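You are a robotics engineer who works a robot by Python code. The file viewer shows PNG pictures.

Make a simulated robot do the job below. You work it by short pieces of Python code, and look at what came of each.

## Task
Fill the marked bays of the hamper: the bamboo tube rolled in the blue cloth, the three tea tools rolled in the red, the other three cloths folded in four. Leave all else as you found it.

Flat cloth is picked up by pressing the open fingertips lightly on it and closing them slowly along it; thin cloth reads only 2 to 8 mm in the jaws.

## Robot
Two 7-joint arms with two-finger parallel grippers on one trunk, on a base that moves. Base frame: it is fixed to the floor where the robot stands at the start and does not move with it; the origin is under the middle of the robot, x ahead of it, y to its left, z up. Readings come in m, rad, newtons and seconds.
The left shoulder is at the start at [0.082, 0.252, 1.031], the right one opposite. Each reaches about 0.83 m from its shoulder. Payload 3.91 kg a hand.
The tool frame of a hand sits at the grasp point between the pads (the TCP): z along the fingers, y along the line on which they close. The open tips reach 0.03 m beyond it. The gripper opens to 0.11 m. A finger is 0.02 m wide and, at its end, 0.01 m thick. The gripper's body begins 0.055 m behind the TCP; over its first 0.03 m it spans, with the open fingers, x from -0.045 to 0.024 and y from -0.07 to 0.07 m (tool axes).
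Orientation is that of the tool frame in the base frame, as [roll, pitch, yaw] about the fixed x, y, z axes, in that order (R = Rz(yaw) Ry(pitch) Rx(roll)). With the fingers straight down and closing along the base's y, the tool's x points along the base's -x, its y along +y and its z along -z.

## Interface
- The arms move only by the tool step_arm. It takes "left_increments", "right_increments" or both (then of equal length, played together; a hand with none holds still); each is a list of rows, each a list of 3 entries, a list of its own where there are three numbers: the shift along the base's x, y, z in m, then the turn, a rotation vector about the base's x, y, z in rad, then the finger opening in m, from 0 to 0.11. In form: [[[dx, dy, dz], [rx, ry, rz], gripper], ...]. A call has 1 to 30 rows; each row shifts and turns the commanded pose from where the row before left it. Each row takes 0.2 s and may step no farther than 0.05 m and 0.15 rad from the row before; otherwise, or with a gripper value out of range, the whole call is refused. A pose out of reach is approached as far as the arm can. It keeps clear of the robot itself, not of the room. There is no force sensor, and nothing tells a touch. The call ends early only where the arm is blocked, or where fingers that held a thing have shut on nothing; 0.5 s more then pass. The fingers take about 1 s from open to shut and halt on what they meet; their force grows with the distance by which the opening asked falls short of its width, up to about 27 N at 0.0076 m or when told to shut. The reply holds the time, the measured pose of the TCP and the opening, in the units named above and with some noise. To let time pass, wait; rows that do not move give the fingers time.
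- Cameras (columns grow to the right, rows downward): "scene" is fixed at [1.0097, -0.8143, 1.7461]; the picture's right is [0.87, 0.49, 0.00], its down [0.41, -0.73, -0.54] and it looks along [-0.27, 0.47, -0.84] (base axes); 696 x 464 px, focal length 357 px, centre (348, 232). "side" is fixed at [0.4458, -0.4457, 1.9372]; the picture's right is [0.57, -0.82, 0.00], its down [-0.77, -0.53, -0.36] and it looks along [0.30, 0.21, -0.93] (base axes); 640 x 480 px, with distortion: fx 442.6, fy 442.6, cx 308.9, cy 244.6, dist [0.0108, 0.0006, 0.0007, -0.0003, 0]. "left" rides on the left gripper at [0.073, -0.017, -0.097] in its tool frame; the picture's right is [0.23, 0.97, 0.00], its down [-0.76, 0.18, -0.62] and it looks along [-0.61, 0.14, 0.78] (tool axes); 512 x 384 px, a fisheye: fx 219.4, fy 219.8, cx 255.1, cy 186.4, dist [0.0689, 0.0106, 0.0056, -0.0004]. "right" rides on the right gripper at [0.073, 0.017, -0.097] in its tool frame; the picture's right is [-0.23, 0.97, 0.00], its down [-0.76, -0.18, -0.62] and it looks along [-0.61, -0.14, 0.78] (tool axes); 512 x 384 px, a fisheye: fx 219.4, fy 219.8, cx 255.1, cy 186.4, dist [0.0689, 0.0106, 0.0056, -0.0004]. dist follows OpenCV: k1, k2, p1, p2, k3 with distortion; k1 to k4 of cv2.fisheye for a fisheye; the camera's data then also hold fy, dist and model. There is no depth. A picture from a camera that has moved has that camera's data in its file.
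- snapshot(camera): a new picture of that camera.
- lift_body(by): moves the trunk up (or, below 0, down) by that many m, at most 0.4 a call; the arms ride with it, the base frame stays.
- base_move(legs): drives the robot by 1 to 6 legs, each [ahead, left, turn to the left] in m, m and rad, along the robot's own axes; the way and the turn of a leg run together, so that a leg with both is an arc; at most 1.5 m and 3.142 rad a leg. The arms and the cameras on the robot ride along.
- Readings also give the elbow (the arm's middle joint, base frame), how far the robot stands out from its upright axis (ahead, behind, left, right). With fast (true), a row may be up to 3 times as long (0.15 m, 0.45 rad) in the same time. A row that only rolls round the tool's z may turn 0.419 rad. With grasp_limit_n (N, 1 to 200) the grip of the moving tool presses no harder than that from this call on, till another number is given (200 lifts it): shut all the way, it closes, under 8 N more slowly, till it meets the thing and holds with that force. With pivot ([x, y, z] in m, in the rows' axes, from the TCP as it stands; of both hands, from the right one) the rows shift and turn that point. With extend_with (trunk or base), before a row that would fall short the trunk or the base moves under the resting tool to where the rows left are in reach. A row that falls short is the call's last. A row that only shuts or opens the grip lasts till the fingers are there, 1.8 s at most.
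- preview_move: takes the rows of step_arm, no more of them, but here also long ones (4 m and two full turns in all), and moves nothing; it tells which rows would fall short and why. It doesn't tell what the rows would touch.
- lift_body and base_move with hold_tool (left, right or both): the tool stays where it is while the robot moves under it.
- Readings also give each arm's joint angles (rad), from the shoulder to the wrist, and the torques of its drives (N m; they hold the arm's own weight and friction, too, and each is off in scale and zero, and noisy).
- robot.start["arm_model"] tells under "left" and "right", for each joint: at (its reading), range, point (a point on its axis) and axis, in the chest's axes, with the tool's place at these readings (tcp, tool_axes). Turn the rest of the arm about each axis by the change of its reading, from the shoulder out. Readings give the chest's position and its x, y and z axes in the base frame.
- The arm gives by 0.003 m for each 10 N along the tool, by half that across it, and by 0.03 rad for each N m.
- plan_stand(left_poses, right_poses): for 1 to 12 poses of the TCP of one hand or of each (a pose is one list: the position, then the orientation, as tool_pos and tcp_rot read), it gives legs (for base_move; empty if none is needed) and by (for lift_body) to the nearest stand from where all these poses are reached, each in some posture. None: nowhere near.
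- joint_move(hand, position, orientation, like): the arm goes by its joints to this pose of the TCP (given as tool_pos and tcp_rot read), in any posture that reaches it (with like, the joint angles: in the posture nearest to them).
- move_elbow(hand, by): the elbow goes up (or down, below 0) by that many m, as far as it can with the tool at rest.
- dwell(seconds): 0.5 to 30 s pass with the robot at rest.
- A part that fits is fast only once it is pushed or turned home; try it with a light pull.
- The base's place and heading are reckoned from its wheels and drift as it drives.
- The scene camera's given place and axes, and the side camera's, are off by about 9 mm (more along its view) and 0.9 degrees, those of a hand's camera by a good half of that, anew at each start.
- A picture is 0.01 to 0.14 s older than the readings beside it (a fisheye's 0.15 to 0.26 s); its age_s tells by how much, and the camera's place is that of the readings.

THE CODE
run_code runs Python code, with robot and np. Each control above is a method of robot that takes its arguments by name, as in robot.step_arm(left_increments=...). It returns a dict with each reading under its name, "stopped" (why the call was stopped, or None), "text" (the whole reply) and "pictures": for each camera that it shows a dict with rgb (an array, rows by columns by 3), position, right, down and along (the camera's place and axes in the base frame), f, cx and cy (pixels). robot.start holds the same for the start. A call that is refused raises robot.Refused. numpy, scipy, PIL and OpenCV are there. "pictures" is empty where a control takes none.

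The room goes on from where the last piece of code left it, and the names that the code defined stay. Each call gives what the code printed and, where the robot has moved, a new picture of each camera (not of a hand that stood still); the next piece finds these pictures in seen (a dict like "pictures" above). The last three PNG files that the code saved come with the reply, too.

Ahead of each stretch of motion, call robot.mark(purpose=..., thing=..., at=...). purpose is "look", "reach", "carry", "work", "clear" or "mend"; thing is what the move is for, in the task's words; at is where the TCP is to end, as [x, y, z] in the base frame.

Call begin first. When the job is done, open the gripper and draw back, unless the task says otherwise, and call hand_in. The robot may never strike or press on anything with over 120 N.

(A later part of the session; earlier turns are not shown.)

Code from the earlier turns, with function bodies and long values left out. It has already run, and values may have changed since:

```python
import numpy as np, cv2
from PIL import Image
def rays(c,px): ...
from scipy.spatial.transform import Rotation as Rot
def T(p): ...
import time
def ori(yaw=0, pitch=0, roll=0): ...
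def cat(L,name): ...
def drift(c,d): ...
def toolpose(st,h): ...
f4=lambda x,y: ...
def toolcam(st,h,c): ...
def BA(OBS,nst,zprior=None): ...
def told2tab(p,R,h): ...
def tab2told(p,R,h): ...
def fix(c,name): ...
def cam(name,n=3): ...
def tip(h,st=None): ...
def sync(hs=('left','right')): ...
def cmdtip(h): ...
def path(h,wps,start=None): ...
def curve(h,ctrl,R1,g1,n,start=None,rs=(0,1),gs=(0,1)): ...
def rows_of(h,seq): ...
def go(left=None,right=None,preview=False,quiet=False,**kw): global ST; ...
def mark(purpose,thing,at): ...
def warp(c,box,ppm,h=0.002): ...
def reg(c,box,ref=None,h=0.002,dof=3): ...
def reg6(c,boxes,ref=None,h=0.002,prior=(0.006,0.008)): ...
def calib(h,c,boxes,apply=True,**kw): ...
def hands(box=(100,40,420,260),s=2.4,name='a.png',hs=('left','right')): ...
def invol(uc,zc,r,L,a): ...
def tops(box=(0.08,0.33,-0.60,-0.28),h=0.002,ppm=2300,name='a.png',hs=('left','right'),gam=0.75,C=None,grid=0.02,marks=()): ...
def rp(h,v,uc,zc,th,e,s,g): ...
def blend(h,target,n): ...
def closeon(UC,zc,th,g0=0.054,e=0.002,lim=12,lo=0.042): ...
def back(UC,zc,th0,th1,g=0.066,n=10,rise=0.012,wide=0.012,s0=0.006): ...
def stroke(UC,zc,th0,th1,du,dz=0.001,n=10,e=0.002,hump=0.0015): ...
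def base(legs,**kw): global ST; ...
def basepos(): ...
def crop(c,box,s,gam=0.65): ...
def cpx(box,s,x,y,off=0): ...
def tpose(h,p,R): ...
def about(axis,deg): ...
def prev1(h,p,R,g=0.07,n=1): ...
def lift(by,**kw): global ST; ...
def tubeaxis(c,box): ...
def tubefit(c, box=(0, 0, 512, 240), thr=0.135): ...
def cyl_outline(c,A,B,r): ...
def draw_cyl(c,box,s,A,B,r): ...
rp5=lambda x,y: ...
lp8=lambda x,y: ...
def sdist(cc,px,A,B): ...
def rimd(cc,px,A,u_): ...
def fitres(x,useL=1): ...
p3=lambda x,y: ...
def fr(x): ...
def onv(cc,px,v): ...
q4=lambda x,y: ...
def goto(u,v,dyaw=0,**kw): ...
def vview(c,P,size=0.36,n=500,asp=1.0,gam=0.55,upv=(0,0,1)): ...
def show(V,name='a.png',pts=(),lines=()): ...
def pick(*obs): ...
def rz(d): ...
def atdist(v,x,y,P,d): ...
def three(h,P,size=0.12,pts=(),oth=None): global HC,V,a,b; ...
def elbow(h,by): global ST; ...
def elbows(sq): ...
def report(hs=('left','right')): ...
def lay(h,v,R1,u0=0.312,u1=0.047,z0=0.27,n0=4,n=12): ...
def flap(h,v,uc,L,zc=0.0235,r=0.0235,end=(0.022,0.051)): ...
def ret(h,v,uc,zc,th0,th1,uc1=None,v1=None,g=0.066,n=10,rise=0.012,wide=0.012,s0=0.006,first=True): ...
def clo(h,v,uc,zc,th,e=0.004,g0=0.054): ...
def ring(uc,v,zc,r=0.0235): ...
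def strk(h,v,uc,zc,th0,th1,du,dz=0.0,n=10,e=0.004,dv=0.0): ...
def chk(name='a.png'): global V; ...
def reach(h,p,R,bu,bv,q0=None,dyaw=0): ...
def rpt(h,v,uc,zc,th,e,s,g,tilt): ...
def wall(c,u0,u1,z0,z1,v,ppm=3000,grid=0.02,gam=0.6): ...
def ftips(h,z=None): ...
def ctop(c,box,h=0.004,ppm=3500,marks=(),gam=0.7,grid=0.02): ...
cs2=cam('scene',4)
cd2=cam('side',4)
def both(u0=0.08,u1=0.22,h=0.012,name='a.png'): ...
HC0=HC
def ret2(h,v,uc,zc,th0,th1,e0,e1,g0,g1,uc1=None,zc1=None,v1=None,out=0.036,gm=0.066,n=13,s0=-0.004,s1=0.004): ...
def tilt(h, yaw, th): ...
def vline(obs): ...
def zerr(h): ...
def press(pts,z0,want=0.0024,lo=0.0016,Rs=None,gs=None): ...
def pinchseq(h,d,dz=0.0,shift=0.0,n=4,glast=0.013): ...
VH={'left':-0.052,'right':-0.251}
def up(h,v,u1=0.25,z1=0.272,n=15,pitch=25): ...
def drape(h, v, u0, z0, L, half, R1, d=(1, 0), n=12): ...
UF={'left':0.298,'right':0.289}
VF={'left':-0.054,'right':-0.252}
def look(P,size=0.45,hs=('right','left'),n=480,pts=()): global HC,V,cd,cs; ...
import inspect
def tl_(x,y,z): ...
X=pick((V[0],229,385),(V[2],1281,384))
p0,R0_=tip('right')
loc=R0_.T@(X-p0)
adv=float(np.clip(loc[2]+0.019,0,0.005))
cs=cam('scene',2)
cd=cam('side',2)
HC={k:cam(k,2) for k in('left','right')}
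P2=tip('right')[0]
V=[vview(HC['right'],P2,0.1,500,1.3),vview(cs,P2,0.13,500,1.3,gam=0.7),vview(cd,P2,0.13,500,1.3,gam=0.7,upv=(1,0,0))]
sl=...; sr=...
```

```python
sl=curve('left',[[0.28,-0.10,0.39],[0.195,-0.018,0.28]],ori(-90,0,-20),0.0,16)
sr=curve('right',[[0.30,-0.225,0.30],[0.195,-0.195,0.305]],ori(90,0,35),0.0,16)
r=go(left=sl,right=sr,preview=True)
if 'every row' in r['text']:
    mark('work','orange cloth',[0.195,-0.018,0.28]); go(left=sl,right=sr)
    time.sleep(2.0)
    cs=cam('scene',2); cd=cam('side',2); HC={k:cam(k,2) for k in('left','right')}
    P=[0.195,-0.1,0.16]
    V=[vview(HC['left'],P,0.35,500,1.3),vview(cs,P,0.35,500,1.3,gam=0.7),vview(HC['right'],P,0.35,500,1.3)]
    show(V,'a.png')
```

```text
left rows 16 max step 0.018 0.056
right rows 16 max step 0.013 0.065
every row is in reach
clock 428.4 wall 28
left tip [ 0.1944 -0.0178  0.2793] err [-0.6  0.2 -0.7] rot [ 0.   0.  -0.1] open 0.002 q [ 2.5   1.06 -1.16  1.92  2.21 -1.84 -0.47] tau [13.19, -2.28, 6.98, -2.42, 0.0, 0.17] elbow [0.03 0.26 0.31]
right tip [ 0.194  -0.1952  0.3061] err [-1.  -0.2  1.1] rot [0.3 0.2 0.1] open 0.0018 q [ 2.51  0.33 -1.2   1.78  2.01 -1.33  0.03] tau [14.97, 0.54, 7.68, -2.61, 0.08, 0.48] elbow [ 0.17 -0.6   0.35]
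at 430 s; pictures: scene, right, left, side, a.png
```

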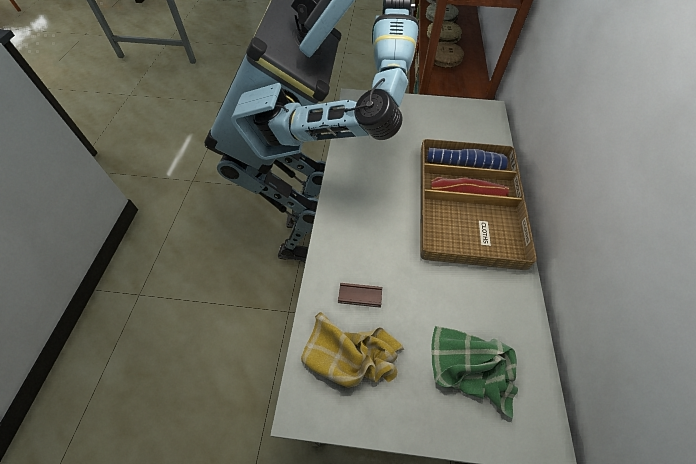

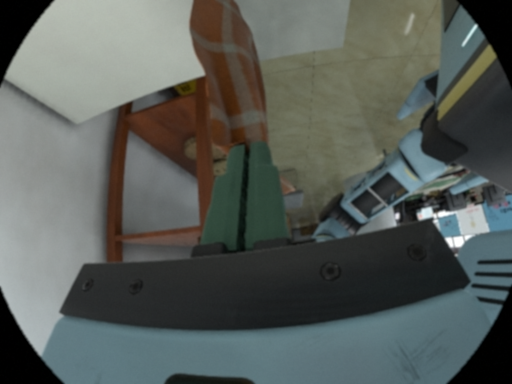

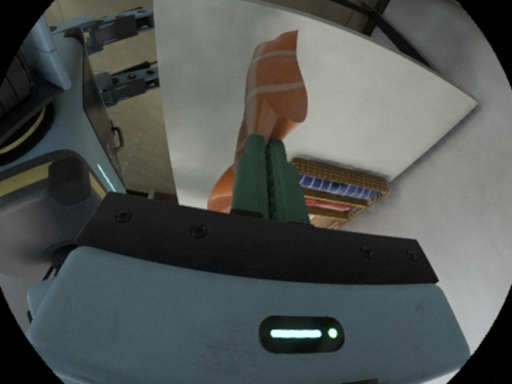

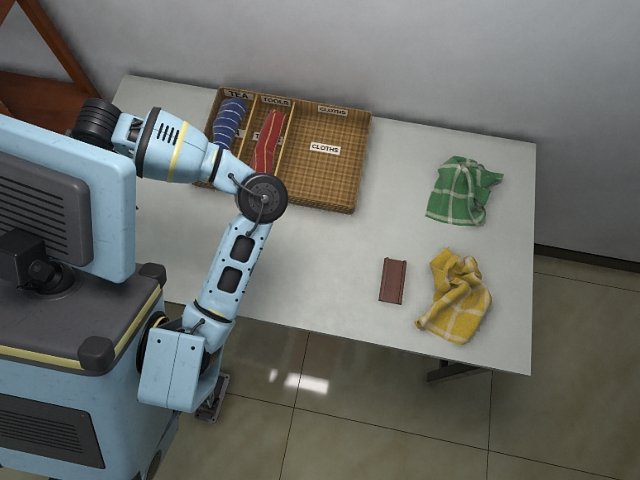

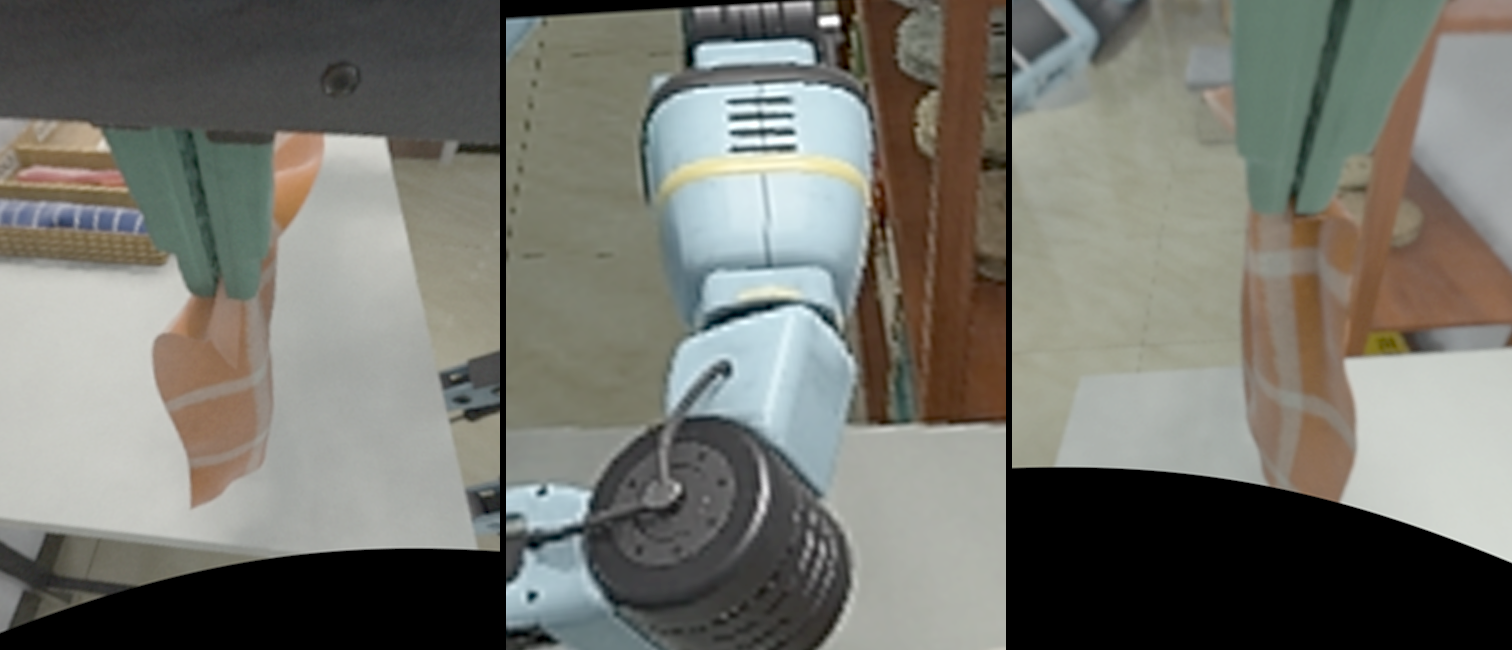

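```python
HC={k:cam(k,4) for k in('left','right')}
def enl(c,box,s,gam=0.6):
    x0,y0,x1,y1=box; g=(255*(c['rgb'][y0:y1,x0:x1]/255.)**gam).astype(np.uint8)
    return Image.fromarray(g).resize((int((x1-x0)*s),int((y1-y0)*s)),Image.LANCZOS)
V=[vview(HC['left'],[0.195,-0.06,0.18],0.2,620,1.45),vview(HC['right'],[0.195,-0.13,0.2],0.2,620,1.45)]
pl=tip('left')[0]; pr=tip('right')[0]
ln=[[ [0.195,0.02,0.06],[0.195,-0.22,0.04]],[ [0.195,0.02,0.28],[0.195,0.02,0.06]],[[0.195,-0.21,0.30],[0.195,-0.22,0.04]]]
show(V,'a.png',pts=[pl,pr],lines=ln)
print(T(np.array([1.0097,-0.8143,1.7461])), T(np.array(HC['left']['position'])),T(np.array(HC['right']['position'])))
```

```text
[ 0.17772159 -1.33304872  0.94709746] [0.17476609 0.0933393  0.37949381] [ 0.17499926 -0.31985181  0.36371143]
at 430 s; pictures: a.png
```

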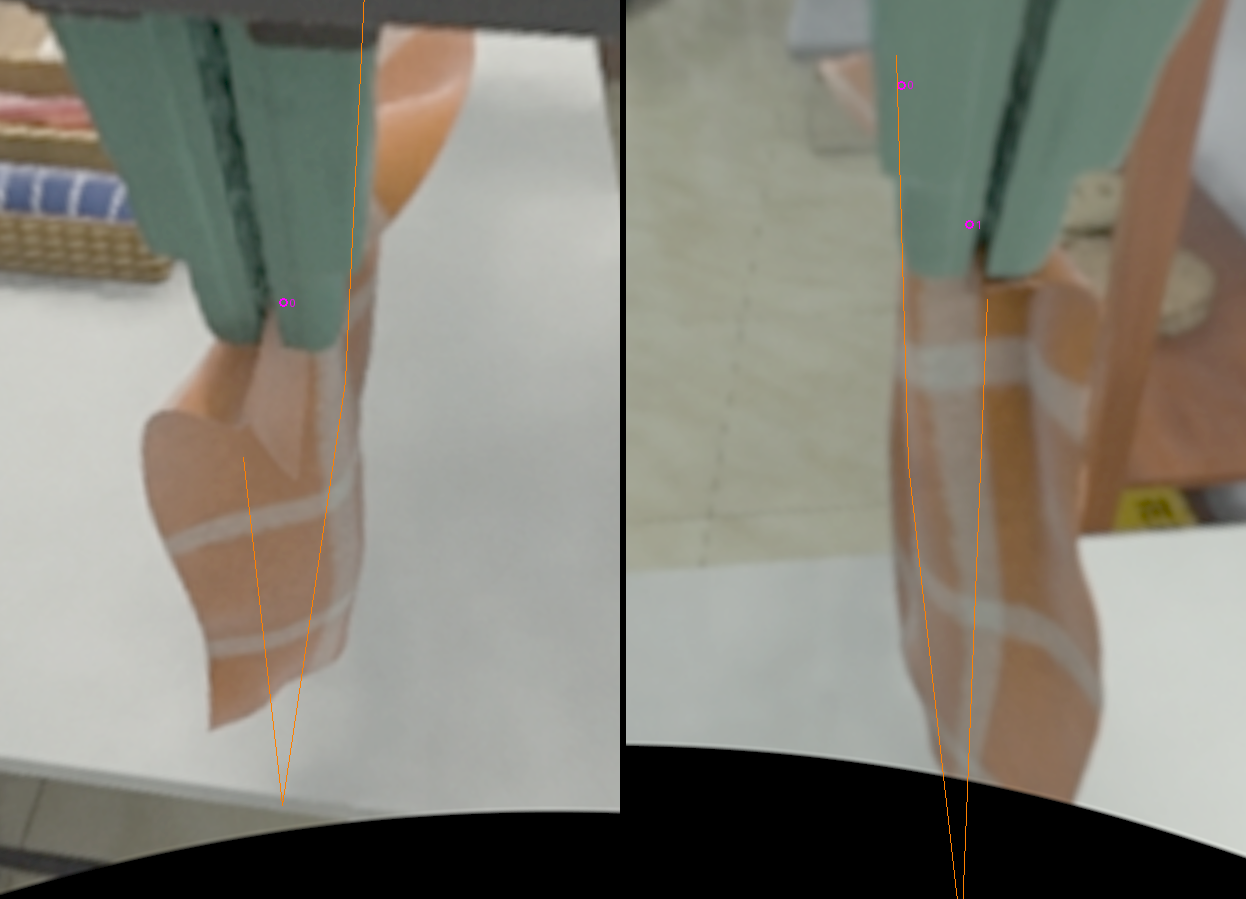

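```python
import os,glob
print(sorted(glob.glob('*.png'),key=os.path.getmtime))
L=[]
for nm in ['cs2','cd2','cs3','cd3']:
    c_=globals()[nm]
    try: L.append(Image.fromarray(c_['rgb']).resize((380,270)))
    except Exception as e: print(nm,e)
try:
    for k in HC0: L.append(Image.fromarray(HC0[k]['rgb']).resize((360,270)))
except Exception as e: print(e)
cat(L[:4],'a.png'); cat(L[4:],'b.png'); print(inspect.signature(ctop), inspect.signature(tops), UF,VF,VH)
```

```text
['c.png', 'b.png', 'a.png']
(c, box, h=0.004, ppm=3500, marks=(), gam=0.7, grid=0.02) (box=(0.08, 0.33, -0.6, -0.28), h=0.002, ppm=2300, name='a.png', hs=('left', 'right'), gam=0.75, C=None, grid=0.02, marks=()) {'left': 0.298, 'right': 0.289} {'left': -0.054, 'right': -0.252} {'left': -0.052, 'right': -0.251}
at 430 s; pictures: a.png, b.png
```

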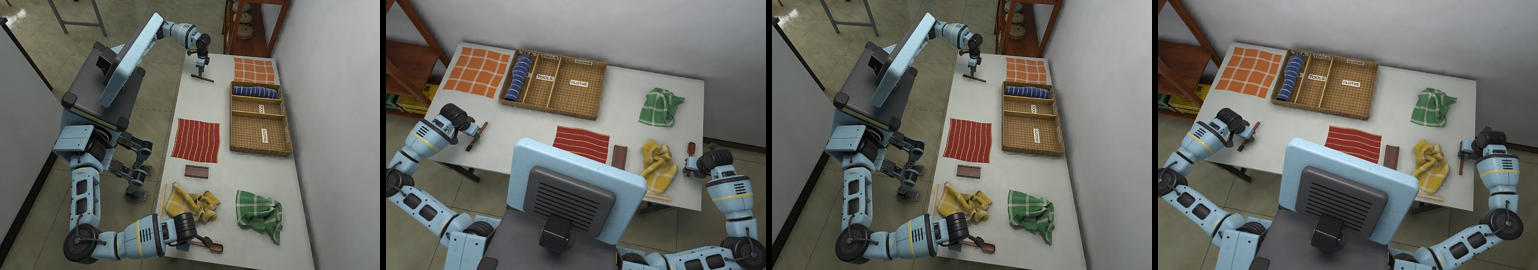

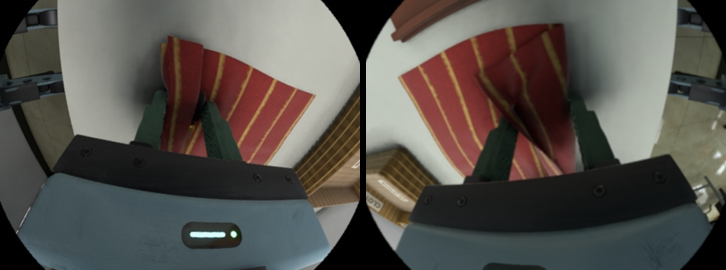

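```python
I1=ctop(cd2,(0.34,0.70,-0.34,0.0),0.002,2200); I2=ctop(cs2,(0.34,0.70,-0.34,0.0),0.002,2200)
cat([I1,I2],'a.png')
```

```text
at 430 s; pictures: a.png
```

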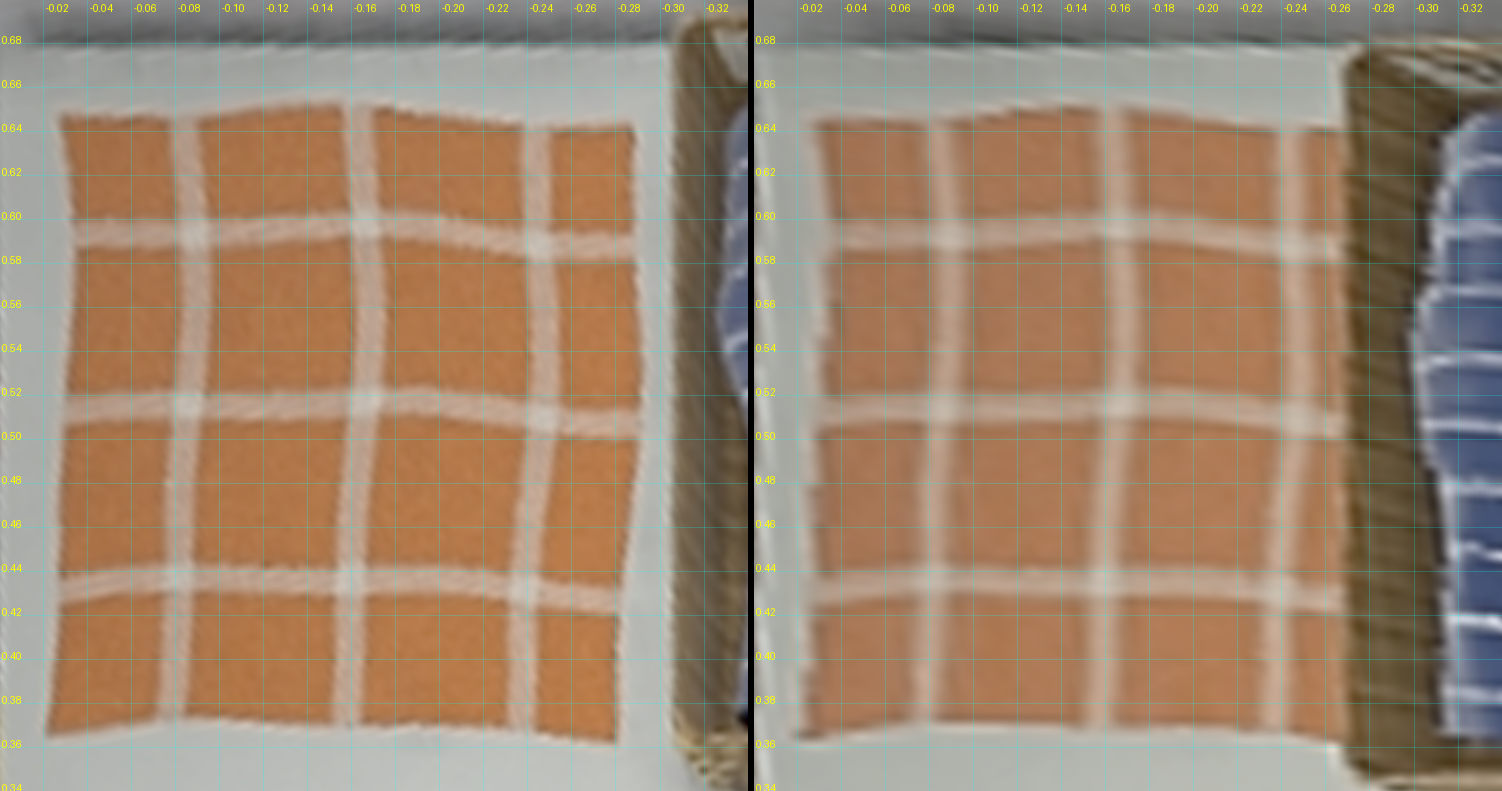

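```python
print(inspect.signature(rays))
def ray(v,x,y):
    o,d=v['position'],rays(v,np.array([[x-v.get('x0',0),y]],float))
    d=np.array(d).reshape(-1,3)[0]; o=T(np.array(o)); d=T(np.array(v['position'])+d)-o
    return o,d/np.linalg.norm(d)
def atv(v,x,y,vv):
    o,d=ray(v,x,y); return o+d*(vv-o[1])/d[1]
for vv in(-0.01,-0.03,-0.05,-0.07):
    print(vv,[atv(V[0],x,y,vv).round(3) for x,y in[(335,495),(338,610),(335,660),(170,545),(212,650),(212,730),(297,478)]])
for vv in(-0.15,-0.17,-0.19):
    print(vv,[atv(V[1],x,y,vv).round(3) for x,y in[(950,365),(975,612),(965,770),(1085,425),(1098,695)]])
```

```text
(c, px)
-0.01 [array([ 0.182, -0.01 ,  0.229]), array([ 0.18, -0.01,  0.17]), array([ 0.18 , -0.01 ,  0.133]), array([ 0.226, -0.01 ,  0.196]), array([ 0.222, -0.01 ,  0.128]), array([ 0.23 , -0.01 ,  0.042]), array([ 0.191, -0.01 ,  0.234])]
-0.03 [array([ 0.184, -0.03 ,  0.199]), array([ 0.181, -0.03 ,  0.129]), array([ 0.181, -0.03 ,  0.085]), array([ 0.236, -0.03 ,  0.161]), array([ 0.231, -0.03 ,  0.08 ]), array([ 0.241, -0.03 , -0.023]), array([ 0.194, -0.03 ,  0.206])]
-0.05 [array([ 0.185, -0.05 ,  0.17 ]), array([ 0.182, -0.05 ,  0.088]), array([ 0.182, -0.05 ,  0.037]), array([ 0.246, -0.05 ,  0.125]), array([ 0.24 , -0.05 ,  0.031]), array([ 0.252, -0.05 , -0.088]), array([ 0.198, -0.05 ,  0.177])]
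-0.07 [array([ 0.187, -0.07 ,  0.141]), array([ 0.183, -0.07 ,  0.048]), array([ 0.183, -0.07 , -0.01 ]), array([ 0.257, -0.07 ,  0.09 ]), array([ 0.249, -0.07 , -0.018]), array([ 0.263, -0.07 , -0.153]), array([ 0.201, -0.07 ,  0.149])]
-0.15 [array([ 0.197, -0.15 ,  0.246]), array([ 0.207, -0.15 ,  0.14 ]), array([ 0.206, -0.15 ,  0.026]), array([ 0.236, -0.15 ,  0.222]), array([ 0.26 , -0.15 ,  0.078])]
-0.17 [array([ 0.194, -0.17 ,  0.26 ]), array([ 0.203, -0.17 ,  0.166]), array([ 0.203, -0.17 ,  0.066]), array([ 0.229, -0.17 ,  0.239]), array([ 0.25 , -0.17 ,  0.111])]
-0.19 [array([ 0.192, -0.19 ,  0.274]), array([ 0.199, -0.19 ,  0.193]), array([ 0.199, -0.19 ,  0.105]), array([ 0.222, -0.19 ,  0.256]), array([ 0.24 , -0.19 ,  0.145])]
at 430 s; pictures: none, as the robot has not moved
```

```python
def drape2(h,v,u0,L,half,R1,start,d=(1,0),n=12,last=None):
    from scipy.interpolate import CubicSpline
    p0,R0,g0=start
    pts=[(0.008,L),(0.045,L-0.032),(0.085,L-0.068),(half-0.018,L-half+0.030),(half-0.006,L-half+0.008),(half-0.018,L-half-0.016),(half-0.04,L-half-0.036)]
    P=np.array([(0,p0[2])]+pts); s=np.r_[0,np.cumsum(np.linalg.norm(np.diff(P,axis=0),axis=1))]
    cs_=CubicSpline(s,P); rv=Rot.from_matrix(R1@R0.T).as_rotvec(); out=[]
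    for i in range(1,n+1):
        a=i/n; x,z=cs_(a*s[-1]); b=min(1,a*1.4); out.append((np.array([u0+d[0]*x,v+d[1]*x,z]),Rot.from_rotvec(rv*b).as_matrix()@R0,0.0))
    return out
for rr,pp in[(5,0),(10,5),(0,-5),(15,0)]:
    sl=path('left',[([0.195,-0.013,0.262],ori(-90,5,-12),0.0,5)]); sr=path('right',[([0.195,-0.221,0.289],ori(90,pp,rr),0.0,5)])
    print(rr,pp); elbows({'left':sl,'right':sr}); r=go(left=sl,right=sr,preview=True)
print([ (j['range']) for j in robot.start['arm_model']['right']['joints']] if 'joints' in robot.start['arm_model']['right'] else robot.start['arm_model']['right'].keys())
```

```text
5 0
left lowest elbow (model) [0.03 0.26 0.31] end elbow [0.03 0.26 0.31] end q [ 2.53  1.06 -1.19  2.01  2.1  -1.86 -0.43] ik err 0.000
right lowest elbow (model) [ 0.17 -0.59  0.37] end elbow [ 0.15 -0.53  0.41] end q [ 2.69  0.12 -1.35  1.53  2.1  -1.75 -0.03] ik err 0.000
left rows 5 max step 0.003 0.033
right rows 5 max step 0.003 0.105
every row is in reach
10 5
left lowest elbow (model) [0.03 0.26 0.31] end elbow [0.03 0.26 0.31] end q [ 2.53  1.06 -1.19  2.01  2.1  -1.86 -0.43] ik err 0.000
right lowest elbow (model) [ 0.16 -0.6   0.37] end elbow [ 0.15 -0.55  0.41] end q [ 2.68  0.18 -1.33  1.65  2.03 -1.66  0.03] ik err 0.000
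left rows 5 max step 0.003 0.033
right rows 5 max step 0.004 0.089
every row is in reach
0 -5
left lowest elbow (model) [0.03 0.26 0.31] end elbow [0.03 0.26 0.31] end q [ 2.53  1.06 -1.19  2.01  2.1  -1.86 -0.43] ik err 0.000
right lowest elbow (model) [ 0.17 -0.59  0.37] end elbow [ 0.15 -0.51  0.41] end q [ 2.69  0.05 -1.38  1.41  2.17 -1.85 -0.07] ik err 0.000
left rows 5 max step 0.003 0.033
right rows 5 max step 0.003 0.123
every row is in reach
15 0
left lowest elbow (model) [0.03 0.26 0.31] end elbow [0.03 0.26 0.31] end q [ 2.53  1.06 -1.19  2.01  2.1  -1.86 -0.43] ik err 0.000
right lowest elbow (model) [ 0.17 -0.6   0.36] end elbow [ 0.16 -0.57  0.39] end q [ 2.63  0.22 -1.3   1.64  2.08 -1.62 -0.  ] ik err 0.000
left rows 5 max step 0.003 0.033
right rows 5 max step 0.004 0.070
every row is in reach
dict_keys(['at', 'range', 'point', 'axis', 'slides', 'tcp', 'tool_axes'])
at 430 s; pictures: scene, side
```

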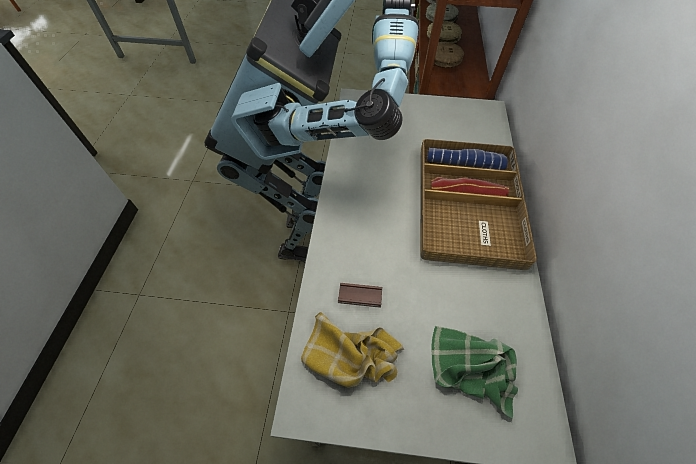

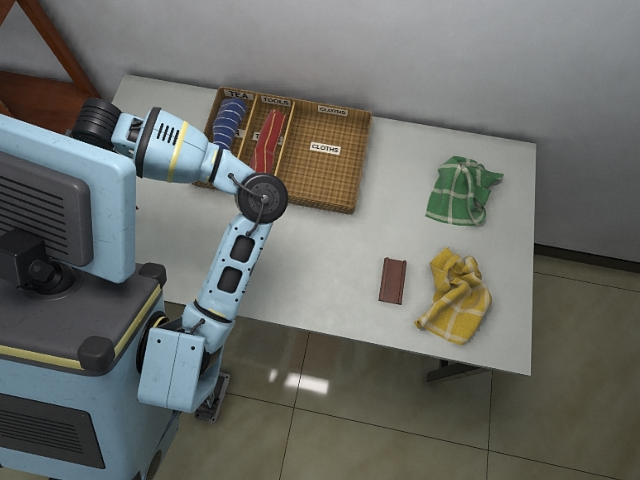

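```python
VH={'left':0.002,'right':-0.206}
sl=path('left',[([0.195,VH['left'],0.264],ori(-90,5,-12),0.0,6)]); sr=path('right',[([0.195,VH['right'],0.291],ori(90,0,3),0.0,6)])
r=go(left=sl,right=sr,preview=True)
if 'every row' in r['text']:
    mark('work','orange cloth',[0.195,0.002,0.264]); go(left=sl,right=sr)
    time.sleep(1.5)
    HC={k:cam(k,2) for k in('left','right')}
    V=[vview(HC['left'],[0.195,-0.04,0.16],0.2,620,1.45),vview(HC['right'],[0.195,-0.15,0.16],0.2,620,1.45)]
    show(V,'a.png')
```

```text
left rows 6 max step 0.004 0.027
right rows 6 max step 0.002 0.093
every row is in reach
clock 431.6 wall 7
left tip [0.1945 0.0025 0.2638] err [-0.5  0.5 -0.2] rot [-0.1  0.1  0.1] open 0.002 q [ 2.51  1.09 -1.17  2.    2.1  -1.89 -0.46] tau [11.51, -2.39, 7.03, -2.98, -0.11, 0.08] elbow [0.03 0.26 0.31]
right tip [ 0.195  -0.206   0.2917] err [ 0.  -0.   0.7] rot [ 0.1 -0.  -0.2] open 0.0018 q [ 2.7   0.05 -1.36  1.46  2.1  -1.78 -0.03] tau [13.78, 3.78, 7.07, -2.84, -0.03, 0.02] elbow [ 0.15 -0.51  0.41]
at 433 s; pictures: scene, right, left, side, a.png
```

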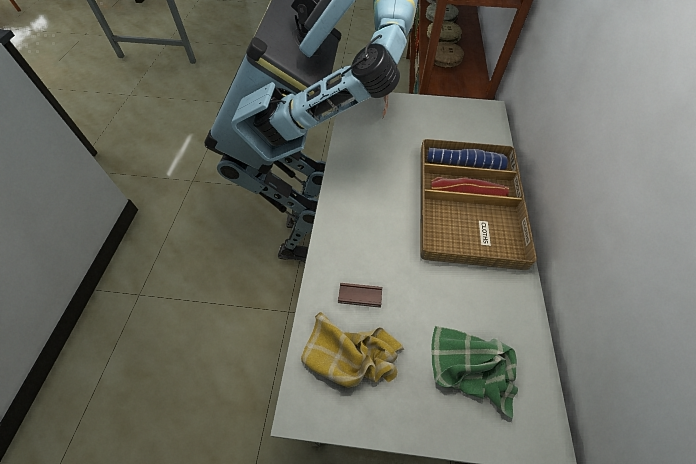

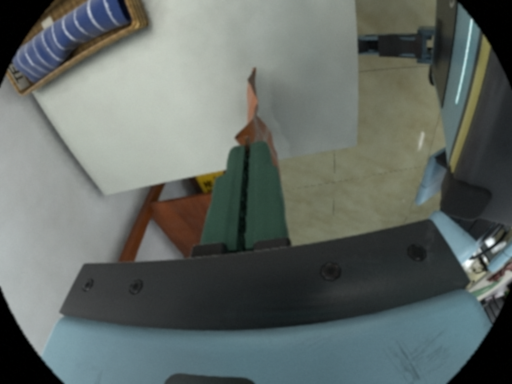

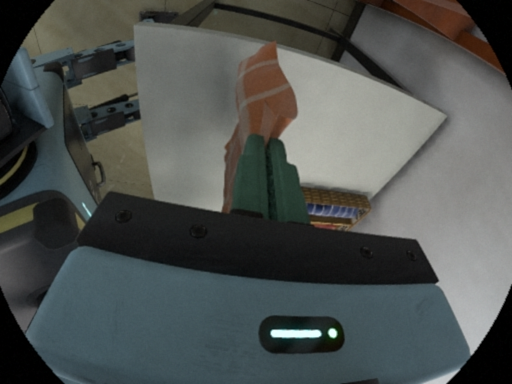

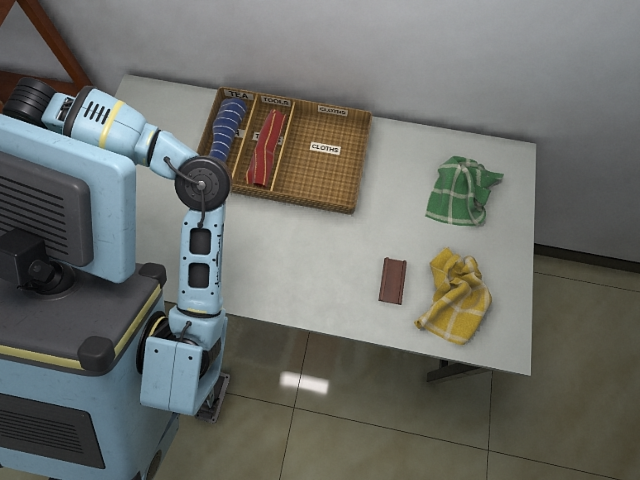

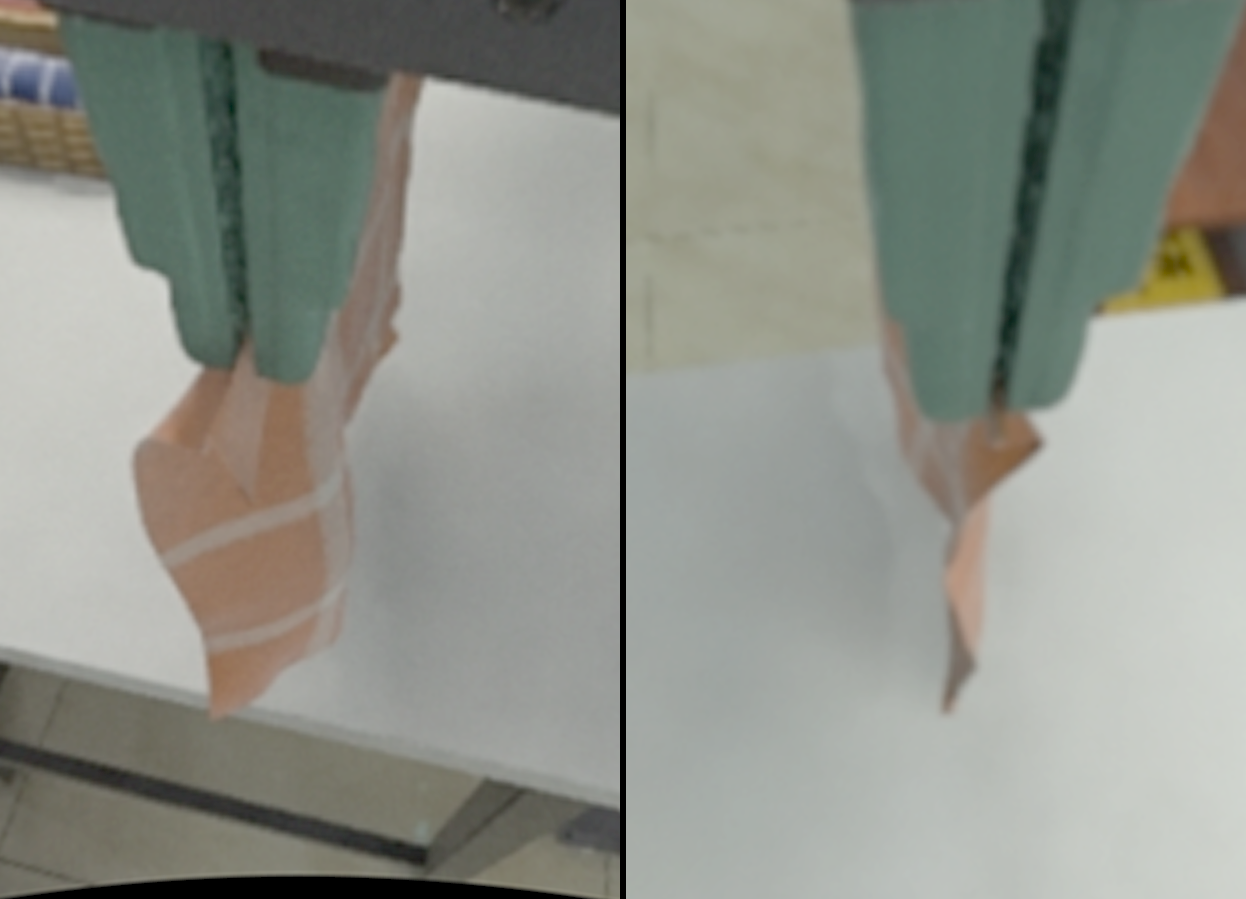

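```python
BR=pick((V[0],396,340),(V[1],947,712))
for vv in(0.0,0.01,-0.03): print(vv,[atv(V[0],x,y,vv).round(3) for x,y in[(330,490),(335,600),(332,645),(165,560),(208,645),(215,718)]])
Lr=tip('right')[0][2]-BR[2]; print(Lr)
sl=drape2('left',VH['left'],0.195,0.243,0.14,ori(-90,12,-3),(*cmdtip('left'),0),n=16)
sr=drape2('right',VH['right'],0.195,0.27,0.14,ori(90,12,-3),(*cmdtip('right'),0),n=16)
print(np.array([np.r_[a_[0],b_[0]] for a_,b_ in zip(sl,sr)]).round(3))
elbows({'left':sl,'right':sr}); r=go(left=sl,right=sr,preview=True)
```

```text
[ 0.1873 -0.2071  0.0299] [0.004 0.004]
0.0 [array([0.181, 0.   , 0.206]), array([0.177, 0.   , 0.139]), array([0.177, 0.   , 0.098]), array([0.233, 0.   , 0.141]), array([0.227, 0.   , 0.066]), array([ 0.236,  0.   , -0.049])]
0.01 [array([0.179, 0.01 , 0.223]), array([0.176, 0.01 , 0.163]), array([0.176, 0.01 , 0.126]), array([0.226, 0.01 , 0.165]), array([0.221, 0.01 , 0.098]), array([ 0.229,  0.01 , -0.006])]
-0.03 [array([ 0.186, -0.03 ,  0.154]), array([ 0.182, -0.03 ,  0.066]), array([ 0.182, -0.03 ,  0.013]), array([ 0.255, -0.03 ,  0.07 ]), array([ 0.247, -0.03 , -0.028]), array([ 0.258, -0.03 , -0.178])]
0.2618062641989407
[[ 0.2    0.002  0.248  0.2   -0.206  0.275]
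 [ 0.209  0.002  0.235  0.209 -0.206  0.262]
 [ 0.222  0.002  0.224  0.222 -0.206  0.251]
 [ 0.235  0.002  0.214  0.235 -0.206  0.241]
 [ 0.249  0.002  0.204  0.249 -0.206  0.231]
 [ 0.261  0.002  0.193  0.261 -0.206  0.22 ]
 [ 0.273  0.002  0.182  0.273 -0.206  0.209]
 [ 0.284  0.002  0.171  0.284 -0.206  0.198]
 [ 0.295  0.002  0.159  0.295 -0.206  0.186]
 [ 0.306  0.002  0.147  0.306 -0.206  0.174]
 [ 0.317  0.002  0.133  0.317 -0.206  0.16 ]
 [ 0.327  0.002  0.119  0.327 -0.206  0.146]
 [ 0.328  0.002  0.104  0.328 -0.206  0.131]
 [ 0.319  0.002  0.09   0.319 -0.206  0.117]
 [ 0.306  0.002  0.077  0.306 -0.206  0.104]
 [ 0.295  0.002  0.067  0.295 -0.206  0.094]]
left lowest elbow (model) [0.05 0.25 0.23] end elbow [0.05 0.25 0.23] end q [ 2.13  1.05 -1.37  2.05  1.48 -1.57 -0.57] ik err 0.000
right lowest elbow (model) [ 0.19 -0.5   0.32] end elbow [ 0.19 -0.5   0.32] end q [ 2.45  0.02 -1.68  1.54  1.65 -1.52 -0.07] ik err 0.000
left rows 16 max step 0.019 0.017
right rows 16 max step 0.019 0.020
every row is in reach
at 433 s; pictures: scene, side
```

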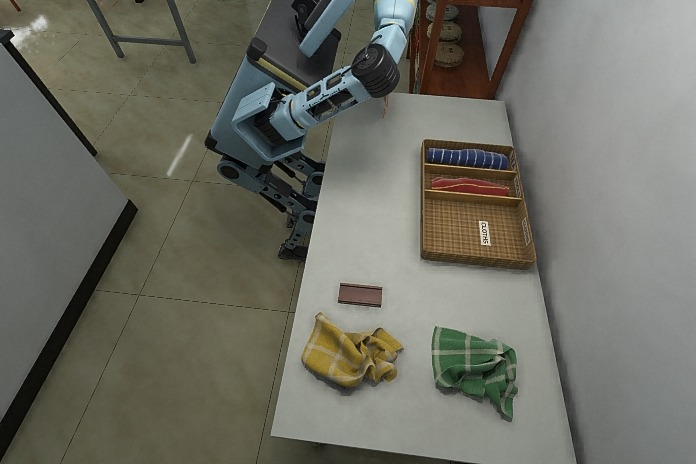

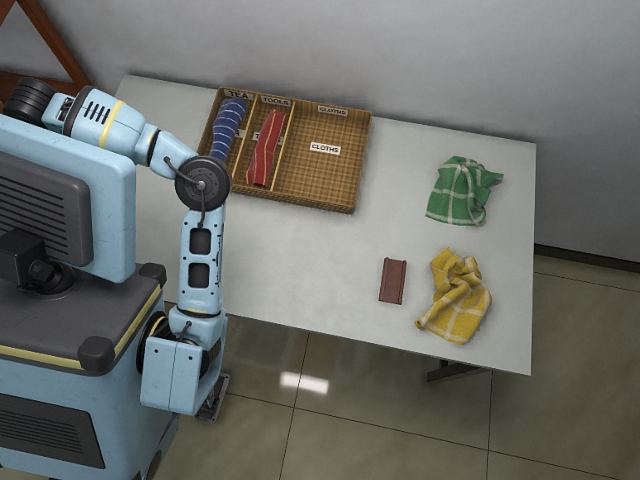

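```python
report()
sl=drape2('left',VH['left'],0.195,0.245,0.14,ori(-90,12,-3),(*cmdtip('left'),0),n=16)
sr=drape2('right',VH['right'],0.195,0.266,0.14,ori(90,12,-3),(*cmdtip('right'),0),n=16)
assert abs(cmdtip('left')[0][2]-0.264)<0.003
mark('work','orange cloth',sl[-1][0]); go(left=sl,right=sr)
HC={k:cam(k,2) for k in('left','right')}
cat([ctop(HC['left'],(0.13,0.37,-0.14,0.08),0.002,3200),ctop(HC['right'],(0.13,0.37,-0.29,-0.07),0.002,3200)],'a.png')
```

```text
left tip [0.1945 0.0025 0.2638] err [-0.5  0.5 -0.2] rot [-0.1  0.1  0.1] open 0.002 q [ 2.51  1.09 -1.17  2.    2.1  -1.89 -0.46] tau [11.51, -2.39, 7.03, -2.98, -0.11, 0.08] elbow [0.03 0.26 0.31]
right tip [ 0.195  -0.206   0.2917] err [ 0.  -0.   0.7] rot [ 0.1 -0.  -0.2] open 0.0018 q [ 2.7   0.05 -1.36  1.46  2.1  -1.78 -0.03] tau [13.78, 3.78, 7.07, -2.84, -0.03, 0.02] elbow [ 0.15 -0.51  0.41]
clock 436.1 wall 13
left tip [0.2936 0.0024 0.0684] err [-1.4  0.4 -0.6] rot [0.1 0.1 0.2] open 0.002 q [ 2.18  1.05 -1.43  2.06  1.5  -1.55 -0.56] tau [14.17, 0.87, 8.8, -1.06, -0.15, -0.02] elbow [0.05 0.26 0.24]
right tip [ 0.2954 -0.2066  0.0906] err [ 0.4 -0.6  0.6] rot [ 0.4  0.2 -0. ] open 0.0018 q [ 2.45  0.03 -1.7   1.55  1.66 -1.49 -0.07] tau [16.56, 1.59, 8.05, -2.08, -0.09, -0.19] elbow [ 0.19 -0.5   0.33]
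at 436 s; pictures: scene, right, left, side, a.png
```

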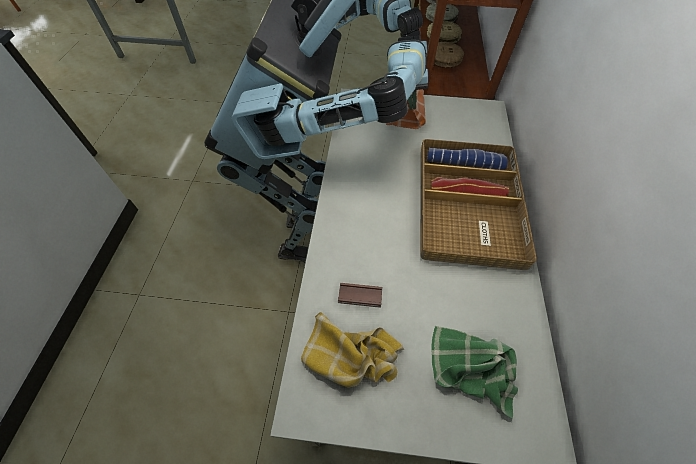

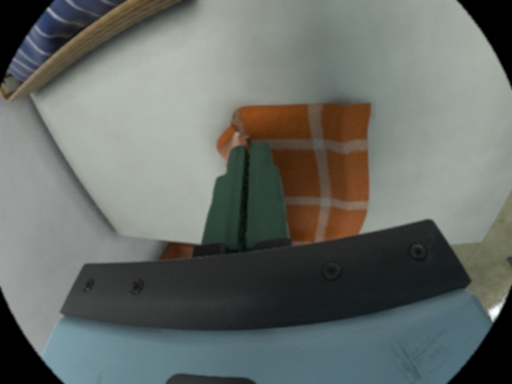

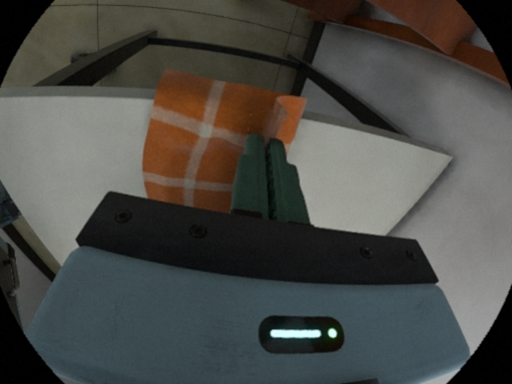

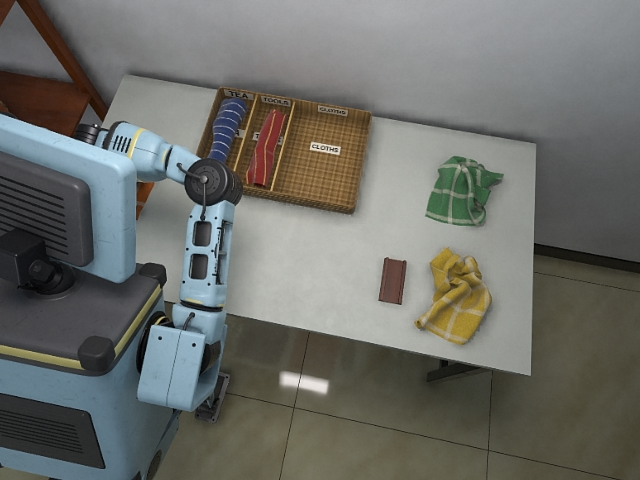

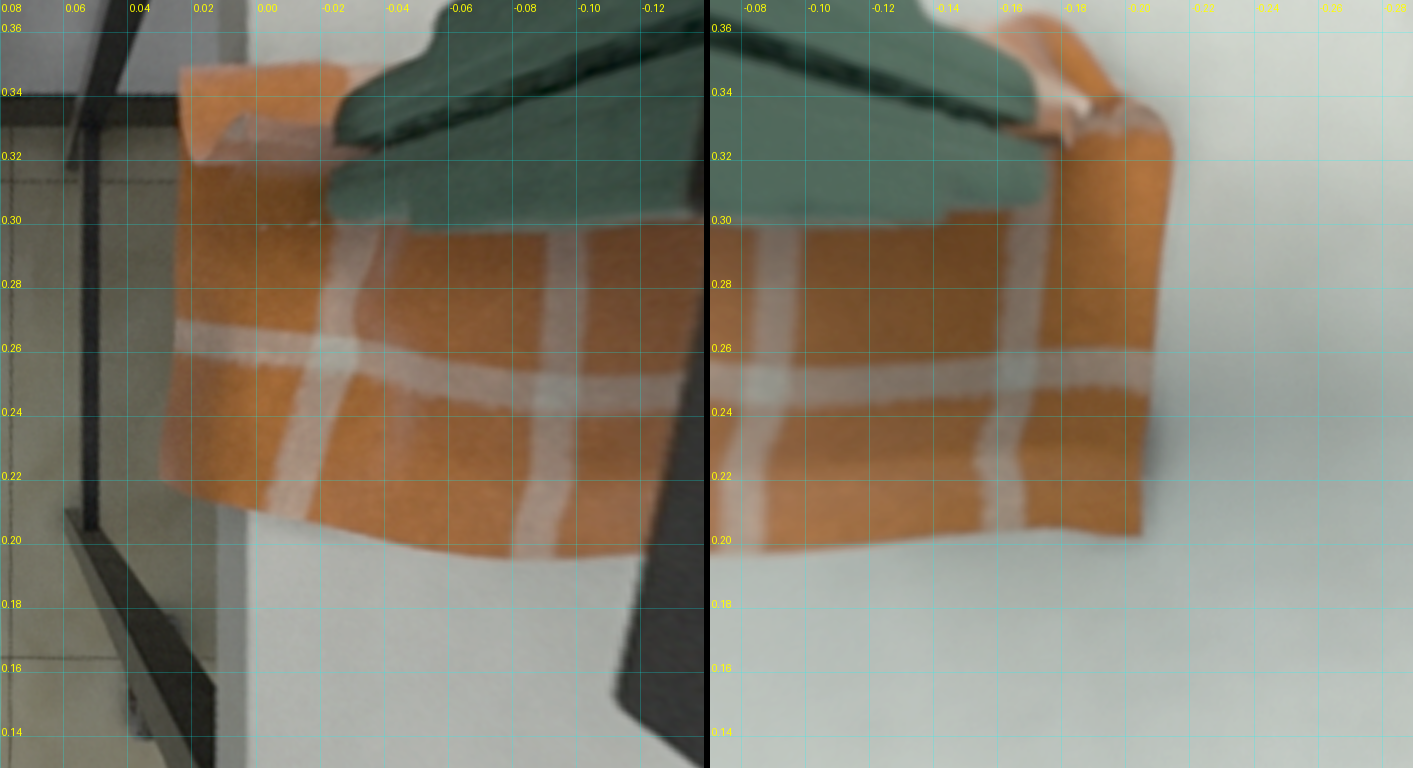

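```python
sl=curve('left',[[0.262,0.002,0.045],[0.24,0.002,0.010]],ori(-90,20,0),0.0,7)
sr=curve('right',[[0.245,-0.202,0.058],[0.214,-0.199,0.010]],ori(90,20,0),0.0,7)
elbows({'left':sl,'right':sr}); r=go(left=sl,right=sr,preview=True)
if 'every row' in r['text']:
    mark('work','orange cloth',sl[-1][0]); go(left=sl,right=sr)
    HC={k:cam(k,2) for k in('left','right')}
    cat([ctop(HC['left'],(0.15,0.39,-0.14,0.08),0.004,3200),ctop(HC['right'],(0.15,0.39,-0.29,-0.07),0.004,3200)],'a.png')
```

```text
left lowest elbow (model) [0.02 0.28 0.22] end elbow [0.02 0.28 0.22] end q [ 2.06  1.18 -1.52  2.38  1.19 -1.44 -0.35] ik err 0.000
right lowest elbow (model) [ 0.19 -0.49  0.31] end elbow [ 0.19 -0.49  0.31] end q [ 2.41 -0.02 -1.83  1.92  1.38 -1.37  0.4 ] ik err 0.000
left rows 7 max step 0.016 0.021
right rows 7 max step 0.022 0.021
every row is in reach
clock 438.2 wall 6
left tip [0.2394 0.0019 0.0103] err [-0.6 -0.1  0.3] rot [ 0.1 -0.1  0.2] open 0.002 q [ 2.05  1.18 -1.5   2.38  1.18 -1.45 -0.35] tau [11.51, 1.43, 7.59, 0.35, -0.25, -0.05] elbow [0.01 0.28 0.22]
right tip [ 0.2138 -0.1989  0.0114] err [-0.2  0.1  1.4] rot [ 0.4  0.  -0. ] open 0.0018 q [ 2.4  -0.01 -1.82  1.93  1.37 -1.37  0.4 ] tau [14.16, 1.78, 7.68, -1.34, -0.2, -0.19] elbow [ 0.19 -0.49  0.31]
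at 438 s; pictures: scene, right, left, side, a.png
```

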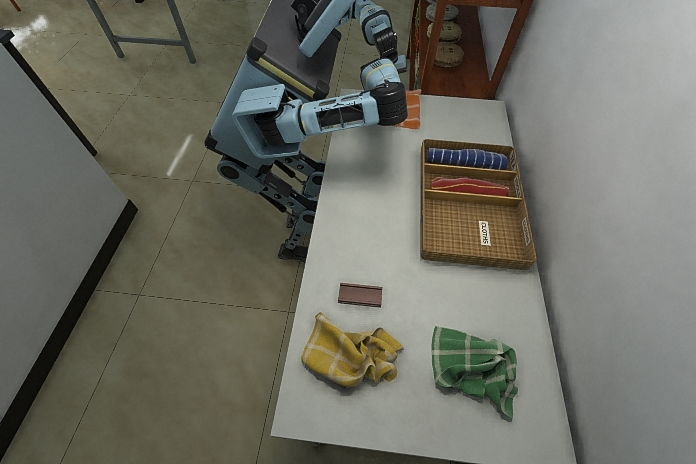

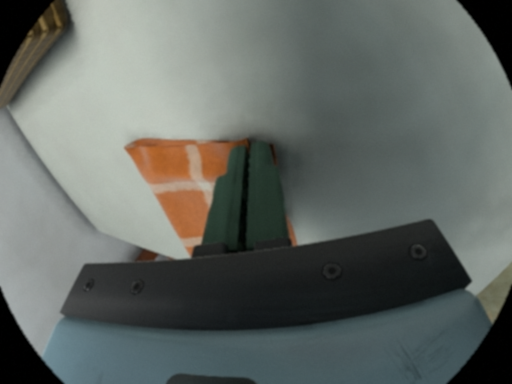

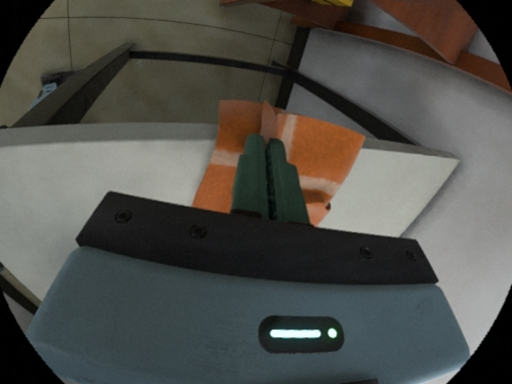

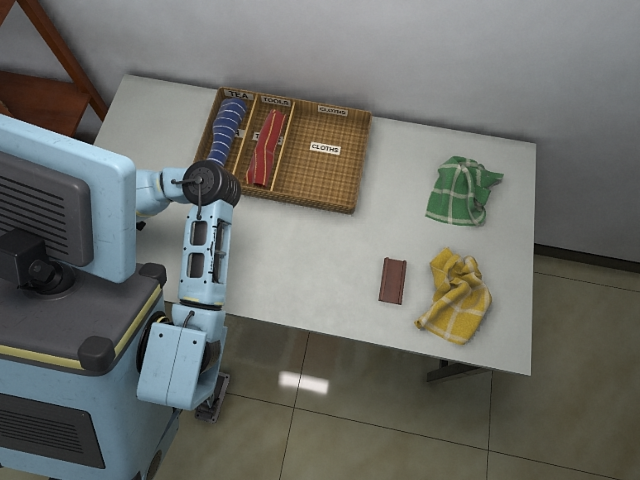

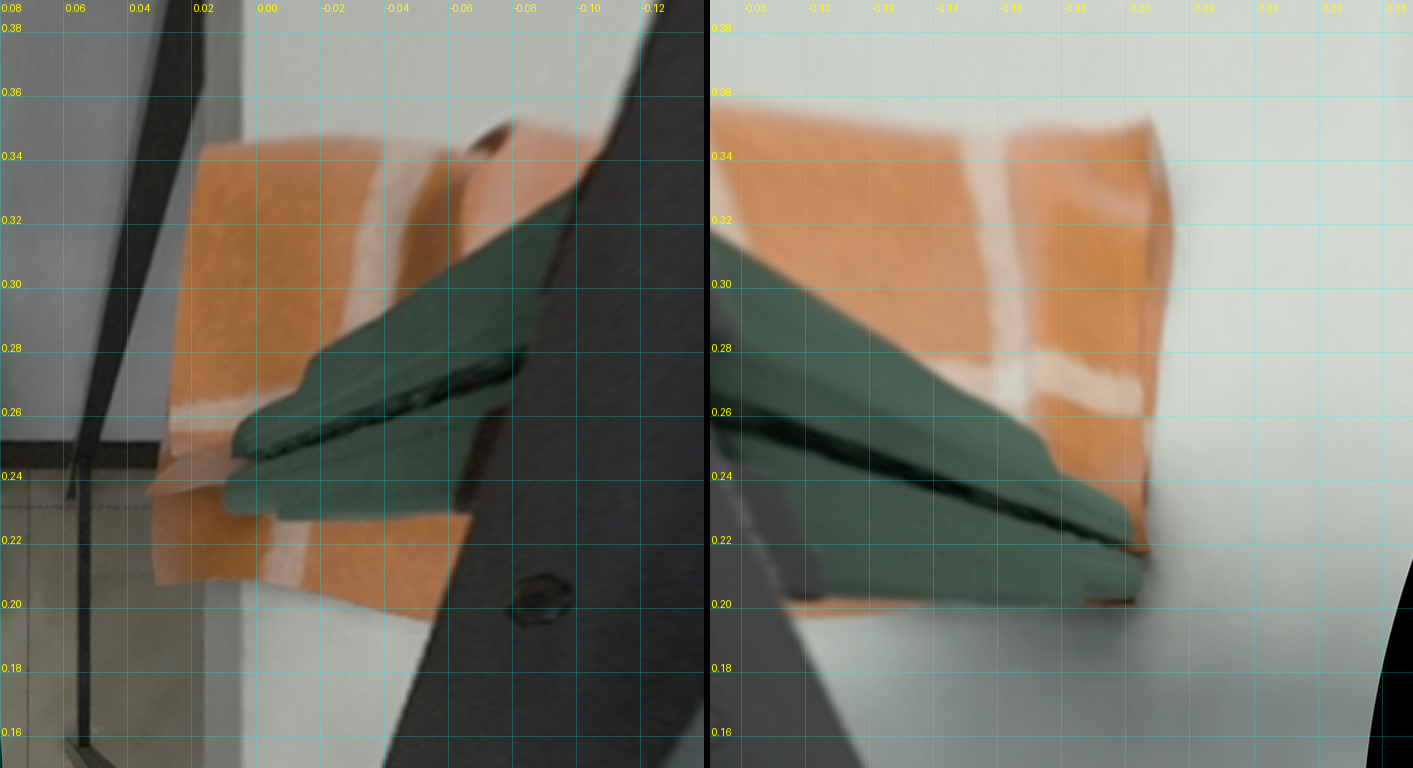

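```python
def letgo(h,pitch=20,g=0.028,d=(-1,0),z=0.05):
    p,R=cmdtip(h); d=np.array([d[0],d[1],0.]); a=np.radians(pitch)
    p1=p+d*(g/2*np.cos(a))+[0,0,g/2*np.sin(a)]
    return path(h,[(p1,None,g,3),(p1+d*0.006+[0,0,0.02],None,g,1),(p1+d*0.012+[0,0,z],None,g,1)])
sl=letgo('left'); sr=letgo('right')
sl+=curve('left',[[0.22,0.05,0.085]],ori(-75,15,-20),0.04,3,start=sl[-1])
sr+=curve('right',[[0.19,-0.25,0.12],[0.22,-0.36,0.15]],ori(90,15,30),0.04,6,start=sr[-1])
elbows({'left':sl,'right':sr}); r=go(left=sl,right=sr,preview=True)
if 'every row' in r['text']:
    mark('clear','orange cloth',sl[-1][0]); go(left=sl,right=sr)
    HC={k:cam(k,2) for k in('left','right')}; cs=cam('scene',2)
    cat([ctop(HC['left'],(0.15,0.39,-0.16,0.08),0.004,3000),ctop(HC['right'],(0.15,0.39,-0.25,0.01),0.004,3000)],'a.png')
```

```text
left lowest elbow (model) [0.01 0.28 0.22] end elbow [-0.09  0.31  0.24] end q [ 2.12  1.5  -1.35  2.26  1.75 -1.29 -0.51] ik err 0.000
right lowest elbow (model) [ 0.09 -0.77  0.29] end elbow [ 0.09 -0.77  0.29] end q [ 2.4   0.91 -1.47  2.33  1.65 -1.13 -0.02] ik err 0.000
left rows 11 max step 0.031 0.167
right rows 11 max step 0.042 0.088
every row is in reach
left rows 11 max step 0.031 0.167
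Traceback (most recent call last):
  File "code200", line 10, in <module>
    mark('clear','orange cloth',sl[-1][0]); go(left=sl,right=sr)
                                            ~~^^^^^^^^^^^^^^^^^^
  File "code14", line 78, in go
    r=robot.step_arm(**{h+'_increments':RW[h][0][i:i+30] for h in RW},**kw); ST={**ST,**r}
Refused: row 6 steps farther than a row can; nothing moved
at 438 s; pictures: scene, side
```

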